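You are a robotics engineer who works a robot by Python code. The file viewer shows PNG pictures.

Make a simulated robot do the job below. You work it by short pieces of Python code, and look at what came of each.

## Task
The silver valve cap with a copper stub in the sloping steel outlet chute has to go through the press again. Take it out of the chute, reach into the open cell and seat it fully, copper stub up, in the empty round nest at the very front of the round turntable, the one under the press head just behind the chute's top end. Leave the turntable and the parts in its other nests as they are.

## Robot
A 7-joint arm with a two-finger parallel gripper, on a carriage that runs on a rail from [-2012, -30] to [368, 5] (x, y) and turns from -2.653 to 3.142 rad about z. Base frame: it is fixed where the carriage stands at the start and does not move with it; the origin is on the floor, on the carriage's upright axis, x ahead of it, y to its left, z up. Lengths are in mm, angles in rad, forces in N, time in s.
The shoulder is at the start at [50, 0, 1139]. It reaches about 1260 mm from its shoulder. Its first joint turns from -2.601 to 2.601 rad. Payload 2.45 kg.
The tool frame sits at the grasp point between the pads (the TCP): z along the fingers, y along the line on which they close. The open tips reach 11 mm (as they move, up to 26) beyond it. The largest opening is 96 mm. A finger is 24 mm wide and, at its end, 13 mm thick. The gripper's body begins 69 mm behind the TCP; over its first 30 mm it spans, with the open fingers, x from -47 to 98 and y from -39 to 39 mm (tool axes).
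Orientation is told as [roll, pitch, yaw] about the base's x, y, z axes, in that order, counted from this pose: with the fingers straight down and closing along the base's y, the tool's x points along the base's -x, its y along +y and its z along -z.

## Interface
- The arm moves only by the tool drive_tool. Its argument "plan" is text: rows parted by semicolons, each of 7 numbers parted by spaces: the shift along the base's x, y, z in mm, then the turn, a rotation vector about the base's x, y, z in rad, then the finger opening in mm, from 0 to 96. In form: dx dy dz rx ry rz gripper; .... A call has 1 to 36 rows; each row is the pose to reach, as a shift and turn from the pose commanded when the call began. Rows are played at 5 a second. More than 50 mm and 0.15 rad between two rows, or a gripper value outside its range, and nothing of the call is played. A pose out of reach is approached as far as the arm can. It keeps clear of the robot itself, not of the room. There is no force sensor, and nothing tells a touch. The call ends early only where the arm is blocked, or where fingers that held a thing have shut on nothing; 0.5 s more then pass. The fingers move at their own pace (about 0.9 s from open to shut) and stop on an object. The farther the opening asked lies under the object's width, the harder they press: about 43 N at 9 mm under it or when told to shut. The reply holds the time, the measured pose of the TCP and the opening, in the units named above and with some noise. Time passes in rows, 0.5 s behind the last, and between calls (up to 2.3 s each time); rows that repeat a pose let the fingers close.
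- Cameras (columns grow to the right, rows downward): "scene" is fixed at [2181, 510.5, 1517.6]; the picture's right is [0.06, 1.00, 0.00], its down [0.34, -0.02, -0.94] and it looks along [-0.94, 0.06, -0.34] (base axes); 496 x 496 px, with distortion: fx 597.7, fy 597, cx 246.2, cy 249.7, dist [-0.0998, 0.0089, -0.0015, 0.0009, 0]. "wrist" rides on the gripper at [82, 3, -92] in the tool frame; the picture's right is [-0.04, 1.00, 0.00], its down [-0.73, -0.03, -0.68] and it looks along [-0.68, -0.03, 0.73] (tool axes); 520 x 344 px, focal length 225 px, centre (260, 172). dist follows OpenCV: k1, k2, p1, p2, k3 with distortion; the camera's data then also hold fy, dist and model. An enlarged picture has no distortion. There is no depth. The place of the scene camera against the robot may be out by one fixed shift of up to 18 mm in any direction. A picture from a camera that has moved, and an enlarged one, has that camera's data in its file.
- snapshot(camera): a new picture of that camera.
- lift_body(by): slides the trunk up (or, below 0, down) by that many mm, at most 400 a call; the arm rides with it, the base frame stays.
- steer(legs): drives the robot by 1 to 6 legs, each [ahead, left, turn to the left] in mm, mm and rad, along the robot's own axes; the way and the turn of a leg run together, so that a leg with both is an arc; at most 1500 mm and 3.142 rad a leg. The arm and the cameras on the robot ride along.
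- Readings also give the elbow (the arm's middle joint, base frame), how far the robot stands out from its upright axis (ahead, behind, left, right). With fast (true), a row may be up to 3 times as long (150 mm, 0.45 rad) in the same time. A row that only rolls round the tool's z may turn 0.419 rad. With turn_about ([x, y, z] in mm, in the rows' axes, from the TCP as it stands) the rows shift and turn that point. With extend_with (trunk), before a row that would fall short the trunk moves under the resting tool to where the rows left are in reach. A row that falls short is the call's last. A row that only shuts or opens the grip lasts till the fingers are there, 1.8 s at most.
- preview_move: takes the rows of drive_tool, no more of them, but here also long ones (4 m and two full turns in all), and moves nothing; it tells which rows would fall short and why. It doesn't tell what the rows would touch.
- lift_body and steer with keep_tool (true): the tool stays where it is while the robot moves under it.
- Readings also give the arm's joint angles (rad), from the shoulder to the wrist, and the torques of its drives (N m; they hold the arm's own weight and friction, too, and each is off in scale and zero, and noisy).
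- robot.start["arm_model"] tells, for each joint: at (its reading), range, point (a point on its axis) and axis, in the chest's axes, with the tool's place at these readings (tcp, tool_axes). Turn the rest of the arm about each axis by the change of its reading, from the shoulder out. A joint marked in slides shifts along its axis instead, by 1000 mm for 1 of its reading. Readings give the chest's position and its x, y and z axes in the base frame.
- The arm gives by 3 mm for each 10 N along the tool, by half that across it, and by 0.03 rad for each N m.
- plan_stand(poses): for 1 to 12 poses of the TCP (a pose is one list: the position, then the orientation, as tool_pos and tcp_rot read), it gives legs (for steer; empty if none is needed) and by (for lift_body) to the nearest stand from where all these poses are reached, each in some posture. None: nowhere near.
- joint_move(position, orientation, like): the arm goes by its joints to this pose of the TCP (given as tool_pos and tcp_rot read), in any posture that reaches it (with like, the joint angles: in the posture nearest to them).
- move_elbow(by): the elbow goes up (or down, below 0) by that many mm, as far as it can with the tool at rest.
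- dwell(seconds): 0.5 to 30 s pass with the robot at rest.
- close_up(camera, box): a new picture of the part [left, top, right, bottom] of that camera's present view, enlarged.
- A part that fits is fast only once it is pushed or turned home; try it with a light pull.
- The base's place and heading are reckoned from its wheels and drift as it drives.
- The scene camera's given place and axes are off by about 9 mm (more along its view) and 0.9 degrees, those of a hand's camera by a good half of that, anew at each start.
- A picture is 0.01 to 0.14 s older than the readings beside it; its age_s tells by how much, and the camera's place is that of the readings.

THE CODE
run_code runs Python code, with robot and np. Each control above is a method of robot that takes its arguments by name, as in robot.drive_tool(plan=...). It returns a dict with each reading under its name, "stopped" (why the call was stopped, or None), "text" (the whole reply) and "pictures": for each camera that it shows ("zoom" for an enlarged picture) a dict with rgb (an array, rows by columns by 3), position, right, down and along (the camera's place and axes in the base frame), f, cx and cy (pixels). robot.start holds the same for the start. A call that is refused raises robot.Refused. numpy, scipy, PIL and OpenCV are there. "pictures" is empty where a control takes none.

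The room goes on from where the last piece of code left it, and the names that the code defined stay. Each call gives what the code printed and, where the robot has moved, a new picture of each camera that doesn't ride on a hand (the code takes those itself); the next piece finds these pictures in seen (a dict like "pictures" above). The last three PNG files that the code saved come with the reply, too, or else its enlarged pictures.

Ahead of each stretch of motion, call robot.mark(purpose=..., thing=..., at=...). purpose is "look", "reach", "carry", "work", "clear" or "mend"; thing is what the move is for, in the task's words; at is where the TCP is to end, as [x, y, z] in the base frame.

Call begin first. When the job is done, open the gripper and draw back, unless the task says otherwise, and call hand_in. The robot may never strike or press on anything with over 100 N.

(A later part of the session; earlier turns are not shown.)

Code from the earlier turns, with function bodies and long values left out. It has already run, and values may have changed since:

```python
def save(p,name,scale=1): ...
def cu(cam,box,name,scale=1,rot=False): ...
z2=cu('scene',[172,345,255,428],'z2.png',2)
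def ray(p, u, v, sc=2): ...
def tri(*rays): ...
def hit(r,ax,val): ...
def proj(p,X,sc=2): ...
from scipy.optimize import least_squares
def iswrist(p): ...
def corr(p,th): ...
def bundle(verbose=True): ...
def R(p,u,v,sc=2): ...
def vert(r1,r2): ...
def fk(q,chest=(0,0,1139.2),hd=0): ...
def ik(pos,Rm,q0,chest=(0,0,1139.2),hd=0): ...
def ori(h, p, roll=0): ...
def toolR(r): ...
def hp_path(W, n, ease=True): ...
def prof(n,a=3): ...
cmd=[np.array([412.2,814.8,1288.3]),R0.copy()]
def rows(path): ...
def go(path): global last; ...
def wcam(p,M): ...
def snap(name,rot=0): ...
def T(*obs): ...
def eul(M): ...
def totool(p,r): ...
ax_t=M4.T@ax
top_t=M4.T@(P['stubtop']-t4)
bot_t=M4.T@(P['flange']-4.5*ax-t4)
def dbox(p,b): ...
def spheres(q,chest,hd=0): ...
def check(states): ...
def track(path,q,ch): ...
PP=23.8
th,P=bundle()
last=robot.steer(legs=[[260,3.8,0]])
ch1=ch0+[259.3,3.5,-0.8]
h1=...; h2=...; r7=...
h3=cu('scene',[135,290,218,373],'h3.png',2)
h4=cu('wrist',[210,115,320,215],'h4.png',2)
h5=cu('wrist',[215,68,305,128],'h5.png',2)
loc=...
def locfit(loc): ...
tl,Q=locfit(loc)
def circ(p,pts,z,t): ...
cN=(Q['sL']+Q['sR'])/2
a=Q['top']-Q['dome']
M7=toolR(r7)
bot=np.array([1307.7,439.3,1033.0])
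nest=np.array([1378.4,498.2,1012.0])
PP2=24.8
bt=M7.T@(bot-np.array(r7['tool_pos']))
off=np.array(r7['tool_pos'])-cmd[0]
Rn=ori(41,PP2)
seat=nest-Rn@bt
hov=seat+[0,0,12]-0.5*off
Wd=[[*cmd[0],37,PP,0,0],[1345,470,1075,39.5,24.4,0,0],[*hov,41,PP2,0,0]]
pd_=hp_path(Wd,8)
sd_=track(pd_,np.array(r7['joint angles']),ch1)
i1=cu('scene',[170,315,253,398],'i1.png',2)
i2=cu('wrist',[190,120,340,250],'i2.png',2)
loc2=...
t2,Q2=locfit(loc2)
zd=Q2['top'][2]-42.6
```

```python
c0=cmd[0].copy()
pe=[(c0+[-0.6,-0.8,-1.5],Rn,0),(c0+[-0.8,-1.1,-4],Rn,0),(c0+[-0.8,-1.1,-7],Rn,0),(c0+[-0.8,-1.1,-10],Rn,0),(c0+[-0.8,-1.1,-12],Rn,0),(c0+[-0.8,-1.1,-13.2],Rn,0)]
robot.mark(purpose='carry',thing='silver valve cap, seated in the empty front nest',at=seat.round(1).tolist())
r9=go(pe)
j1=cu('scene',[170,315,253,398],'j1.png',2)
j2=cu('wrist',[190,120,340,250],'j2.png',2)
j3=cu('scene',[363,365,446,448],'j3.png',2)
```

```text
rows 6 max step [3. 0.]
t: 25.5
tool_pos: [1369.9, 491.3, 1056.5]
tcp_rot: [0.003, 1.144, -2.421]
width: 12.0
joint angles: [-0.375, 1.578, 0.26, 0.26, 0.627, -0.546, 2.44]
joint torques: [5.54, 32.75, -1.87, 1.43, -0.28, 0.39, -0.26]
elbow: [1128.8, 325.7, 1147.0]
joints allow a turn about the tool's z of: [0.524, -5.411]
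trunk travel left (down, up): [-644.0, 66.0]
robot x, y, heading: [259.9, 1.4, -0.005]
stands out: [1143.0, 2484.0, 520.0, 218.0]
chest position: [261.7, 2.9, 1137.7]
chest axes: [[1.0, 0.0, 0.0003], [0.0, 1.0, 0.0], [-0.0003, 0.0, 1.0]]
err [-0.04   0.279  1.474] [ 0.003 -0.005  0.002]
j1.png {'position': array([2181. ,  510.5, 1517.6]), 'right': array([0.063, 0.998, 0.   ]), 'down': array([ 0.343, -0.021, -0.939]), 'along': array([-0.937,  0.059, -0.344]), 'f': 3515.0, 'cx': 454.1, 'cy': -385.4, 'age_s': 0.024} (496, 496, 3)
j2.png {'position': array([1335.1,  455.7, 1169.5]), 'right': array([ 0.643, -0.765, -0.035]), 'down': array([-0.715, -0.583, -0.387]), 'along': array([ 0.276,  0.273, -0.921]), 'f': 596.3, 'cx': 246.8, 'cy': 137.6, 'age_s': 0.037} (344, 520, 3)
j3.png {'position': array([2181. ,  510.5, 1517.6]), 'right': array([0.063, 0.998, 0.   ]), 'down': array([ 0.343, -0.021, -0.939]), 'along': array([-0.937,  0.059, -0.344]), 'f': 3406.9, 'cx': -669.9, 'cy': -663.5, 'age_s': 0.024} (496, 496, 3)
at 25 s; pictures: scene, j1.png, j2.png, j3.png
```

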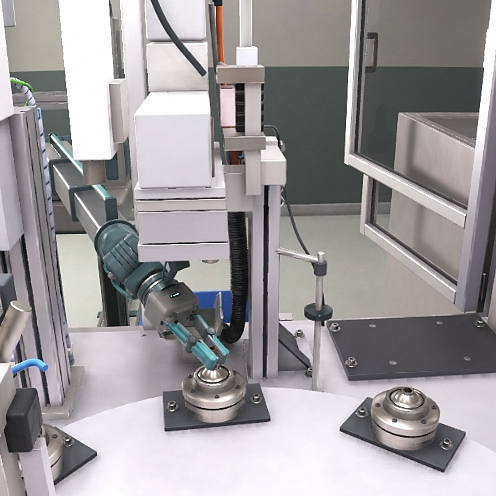

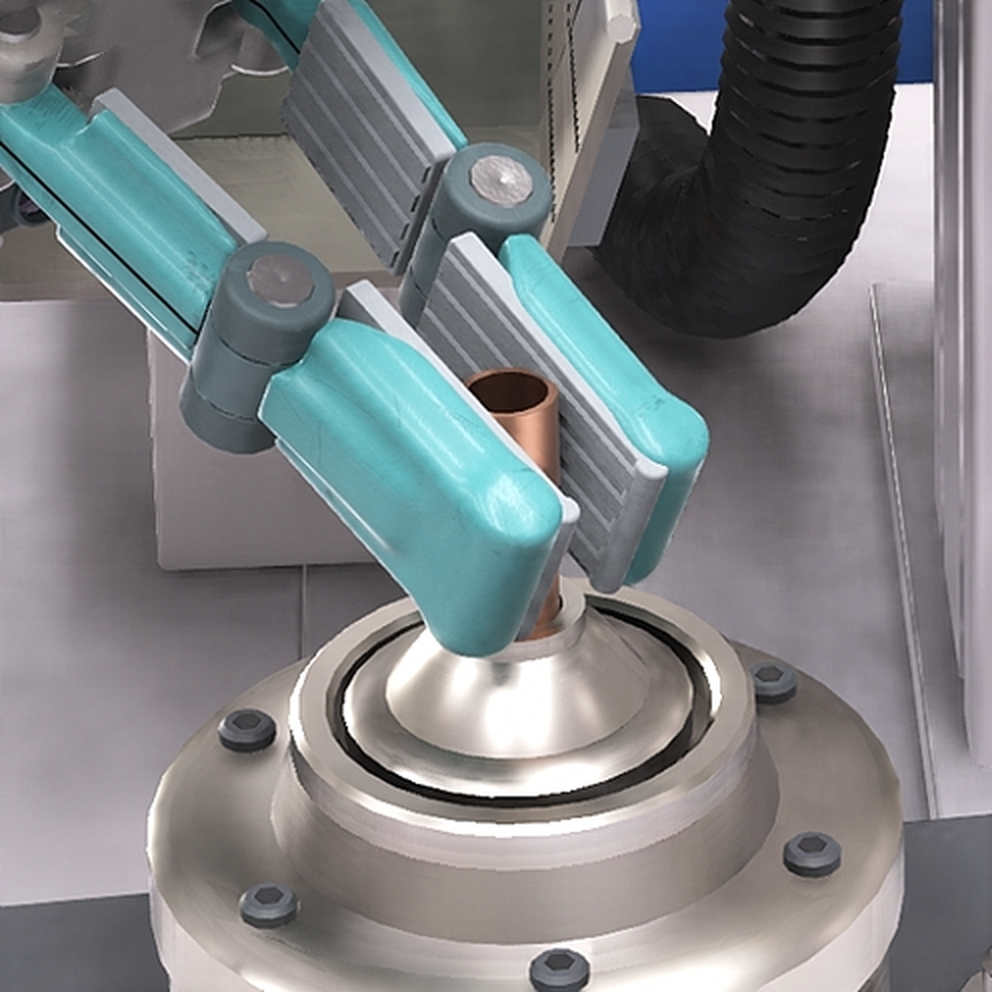

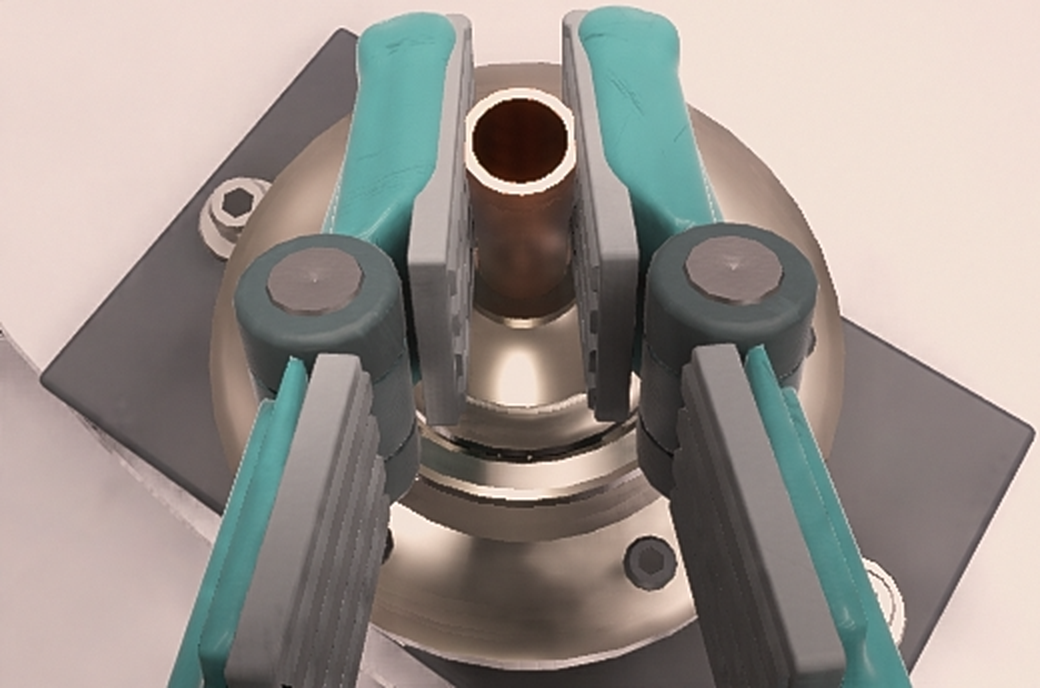

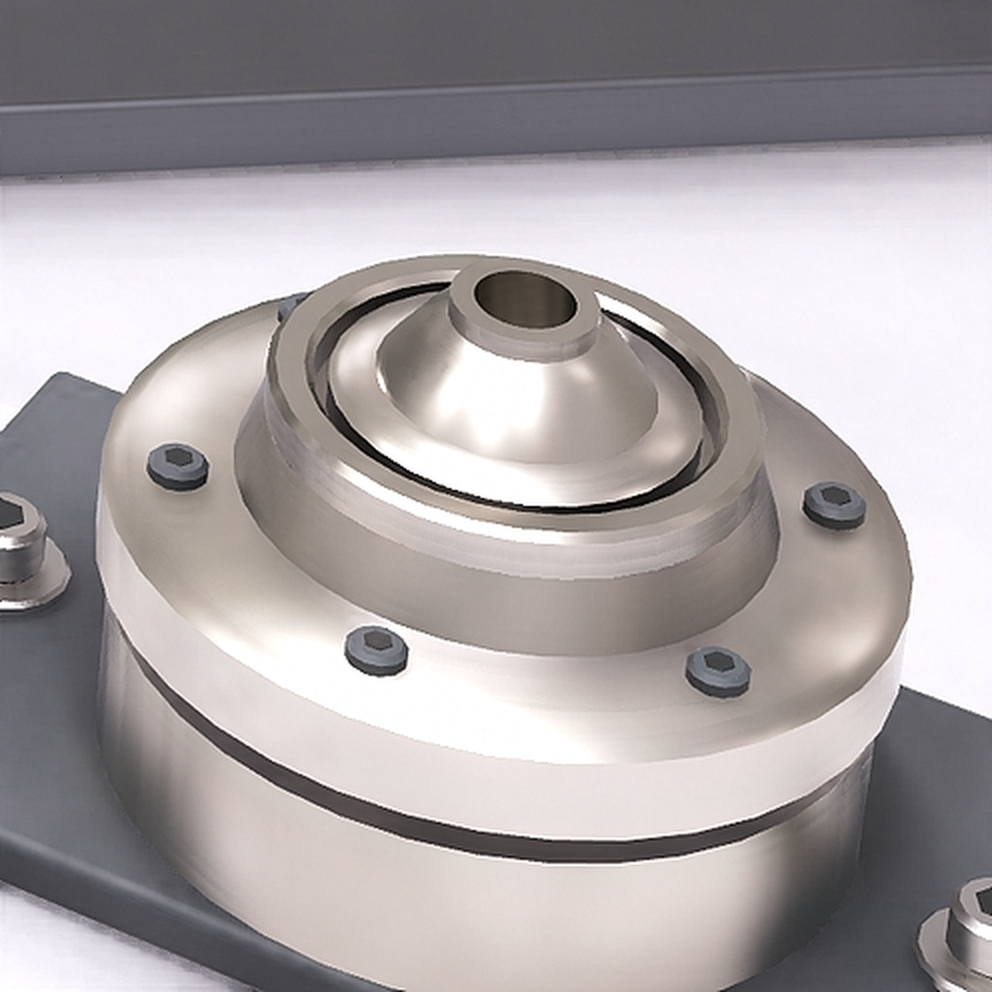

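```python
out=np.array([930,246,1094.])
robot.mark(purpose='clear',thing='silver valve cap in the front nest',at=out.tolist())
go([(cmd[0].copy(),Rn,34)])
Wf=[[*cmd[0],41,PP2,0,34],[1335,461,1070,39.5,24.4,0,34],[1298,432,1075,37,PP,0,34],[1258,398,1078,33,PP,0,34],[1200,355,1083,31,PP,0,34],[1070,292,1090,32,PP,0,34],[*out,36,PP,0,34]]
pf=hp_path(Wf,19); sf=track(pf,np.array(r9['joint angles']),ch1); check(sf); print(sf[-1][0])
if last['width']>28:
    go(pf)
k1=cu('scene',[172,335,255,418],'k1.png',2)
```

```text
rows 1 max step [0 0]
t: 26.2
tool_pos: [1370.6, 491.9, 1055.5]
tcp_rot: [0.003, 1.144, -2.421]
width: 33.4
joint angles: [-0.375, 1.576, 0.26, 0.26, 0.628, -0.545, 2.436]
joint torques: [4.17, 36.89, -0.34, 2.72, -0.04, 0.75, -0.14]
elbow: [1127.5, 323.7, 1147.5]
joints allow a turn about the tool's z of: [0.524, -5.411]
trunk travel left (down, up): [-644.0, 66.0]
robot x, y, heading: [259.9, 1.4, -0.005]
stands out: [1151.0, 2484.0, 529.0, 219.0]
chest position: [262.0, 3.0, 1137.6]
chest axes: [[1.0, -0.0001, -0.0001], [0.0001, 1.0, 0.0], [0.0001, 0.0, 1.0]]
err [0.66  0.879 0.474] [ 0.003 -0.005  0.002]
{'post': (35, 'boom', [952.0, 254.0, 1146.0]), 'lcol': (21, 'wrist', [1090.0, 289.0, 1166.0]), 'head': (12, 'cam', [1213.0, 400.0, 1211.0]), 'punch': (41, 'cam', [1363.0, 452.0, 1177.0]), 'wall': (12, 'cap', [1218.0, 387.0, 1036.0])}
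[-0.266  1.661  0.01   0.01   0.595 -0.616  2.485]
rows 19 max step [30.344  0.041]
t: 30.5
tool_pos: [930.3, 247.8, 1093.7]
tcp_rot: [-0.001, 1.162, -2.513]
width: 33.4
joint angles: [-0.267, 1.656, 0.009, 0.009, 0.607, -0.607, 2.475]
joint torques: [4.46, 17.95, 3.3, 5.07, 0.07, 0.85, -0.19]
elbow: [675.0, 107.9, 1169.6]
joints allow a turn about the tool's z of: [0.524, -5.411]
trunk travel left (down, up): [-644.0, 66.0]
robot x, y, heading: [259.9, 1.4, -0.005]
stands out: [711.0, 2484.0, 329.0, 218.0]
chest position: [262.0, 2.9, 1137.6]
chest axes: [[1.0, -0.0001, 0.0], [0.0001, 1.0, 0.0], [0.0, 0.0, 1.0]]
err [ 0.3  1.8 -0.3] [ 0.004 -0.005  0.001]
k1.png {'position': array([2181. ,  510.5, 1517.6]), 'right': array([0.063, 0.998, 0.   ]), 'down': array([ 0.343, -0.021, -0.939]), 'along': array([-0.937,  0.059, -0.344]), 'f': 3497.7, 'cx': 441.5, 'cy': -501.0, 'age_s': 0.021} (496, 496, 3)
at 30 s; pictures: scene, k1.png
```

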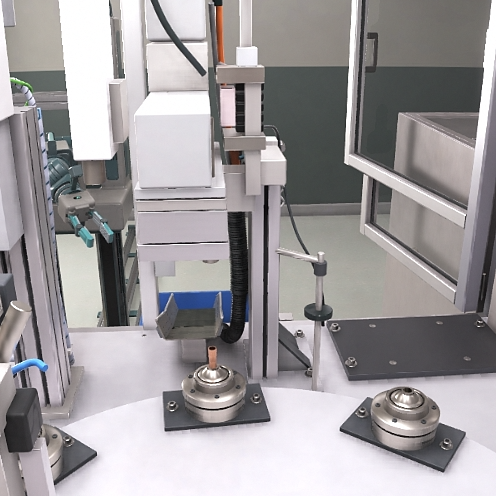

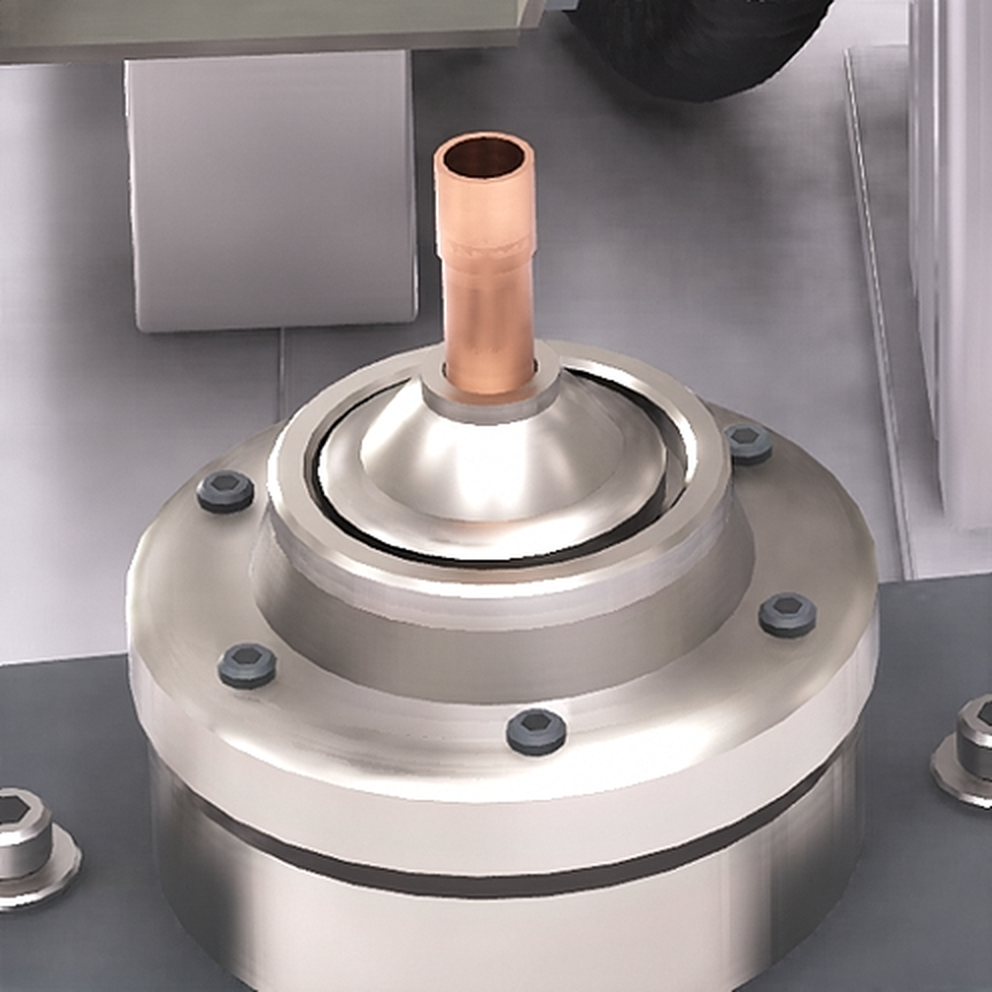

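```python
robot.mark(purpose='clear',thing='open cell',at=[770,245,1094])
last=robot.steer(legs=[[-160,-2.3,0]]); print(last['text'])
k2=cu('scene',[172,335,255,418],'k2.png',2)
print('stub top',hit(R(k2,484,157),0,1377.5),'collar',hit(R(k2,490,371),0,1377.5))
print('screw now/start',hit(R(k2,537,722),2,1005),hit(R(z2,537,602),2,1005))
```

```text
t: 32.3
tool_pos: [770.0, 244.3, 1093.2]
tcp_rot: [-0.001, 1.162, -2.513]
width: 33.4
joint angles: [-0.267, 1.656, 0.009, 0.009, 0.607, -0.607, 2.475]
joint torques: [4.07, 18.39, 2.67, 4.84, 0.0, 0.77, -0.17]
elbow: [514.1, 101.3, 1168.9]
trunk travel left (down, up): [-644.0, 66.0]
robot x, y, heading: [97.5, 3.3, 0.0]
stands out: [712.0, 2322.0, 330.0, 218.0]
chest position: [98.0, 1.3, 1139.0]
chest axes: [[1.0, -0.0001, -0.0002], [0.0001, 1.0, -0.0002], [0.0002, 0.0002, 1.0]]
k2.png {'position': array([2181. ,  510.5, 1517.6]), 'right': array([0.063, 0.998, 0.   ]), 'down': array([ 0.343, -0.021, -0.939]), 'along': array([-0.937,  0.059, -0.344]), 'f': 3497.7, 'cx': 441.5, 'cy': -501.0, 'age_s': 0.033} (496, 496, 3)
stub top [1377.5    496.835 1061.994] collar [1377.5    496.911 1030.448]
screw now/start [1418.281  502.18  1005.   ] [1418.347  502.126 1005.   ]
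at 32 s; pictures: scene, k2.png
```

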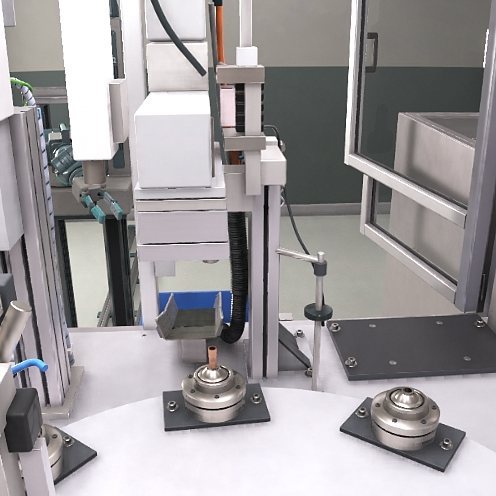

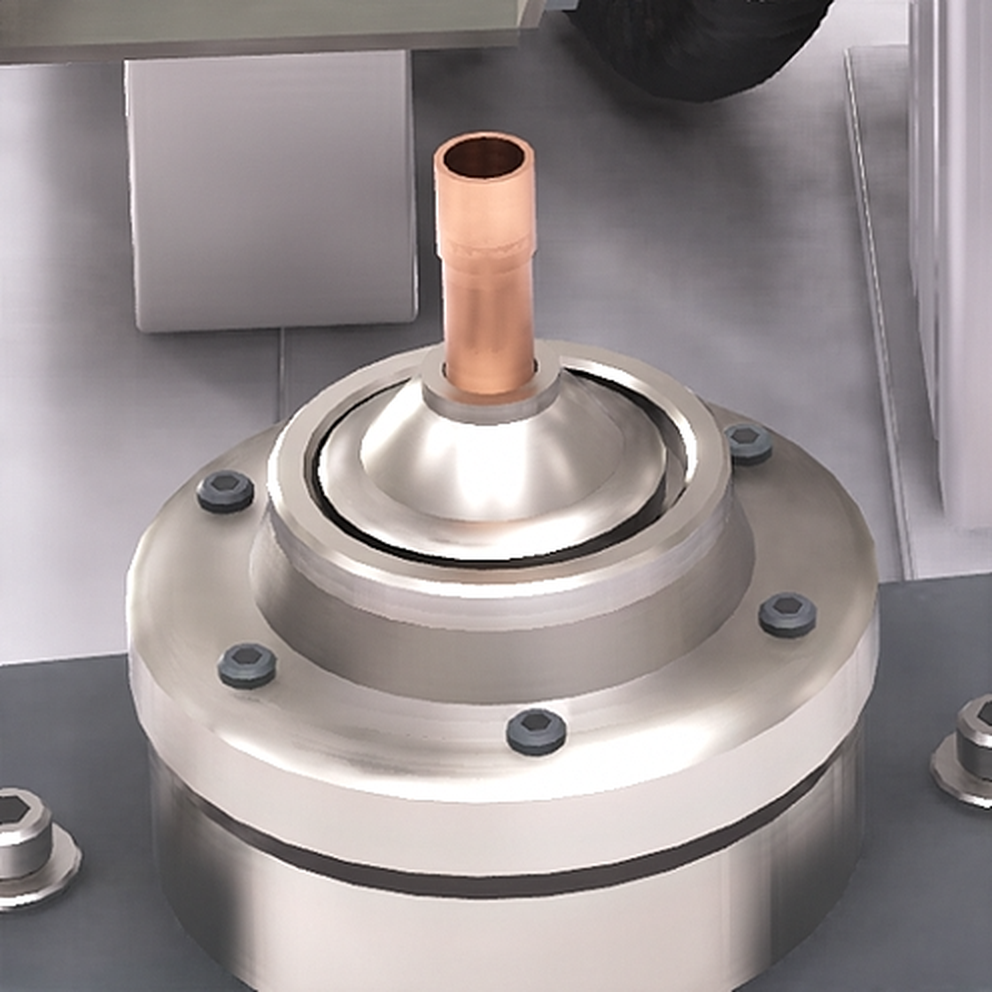

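Request:
hand_in()

```text
Handed in.
```

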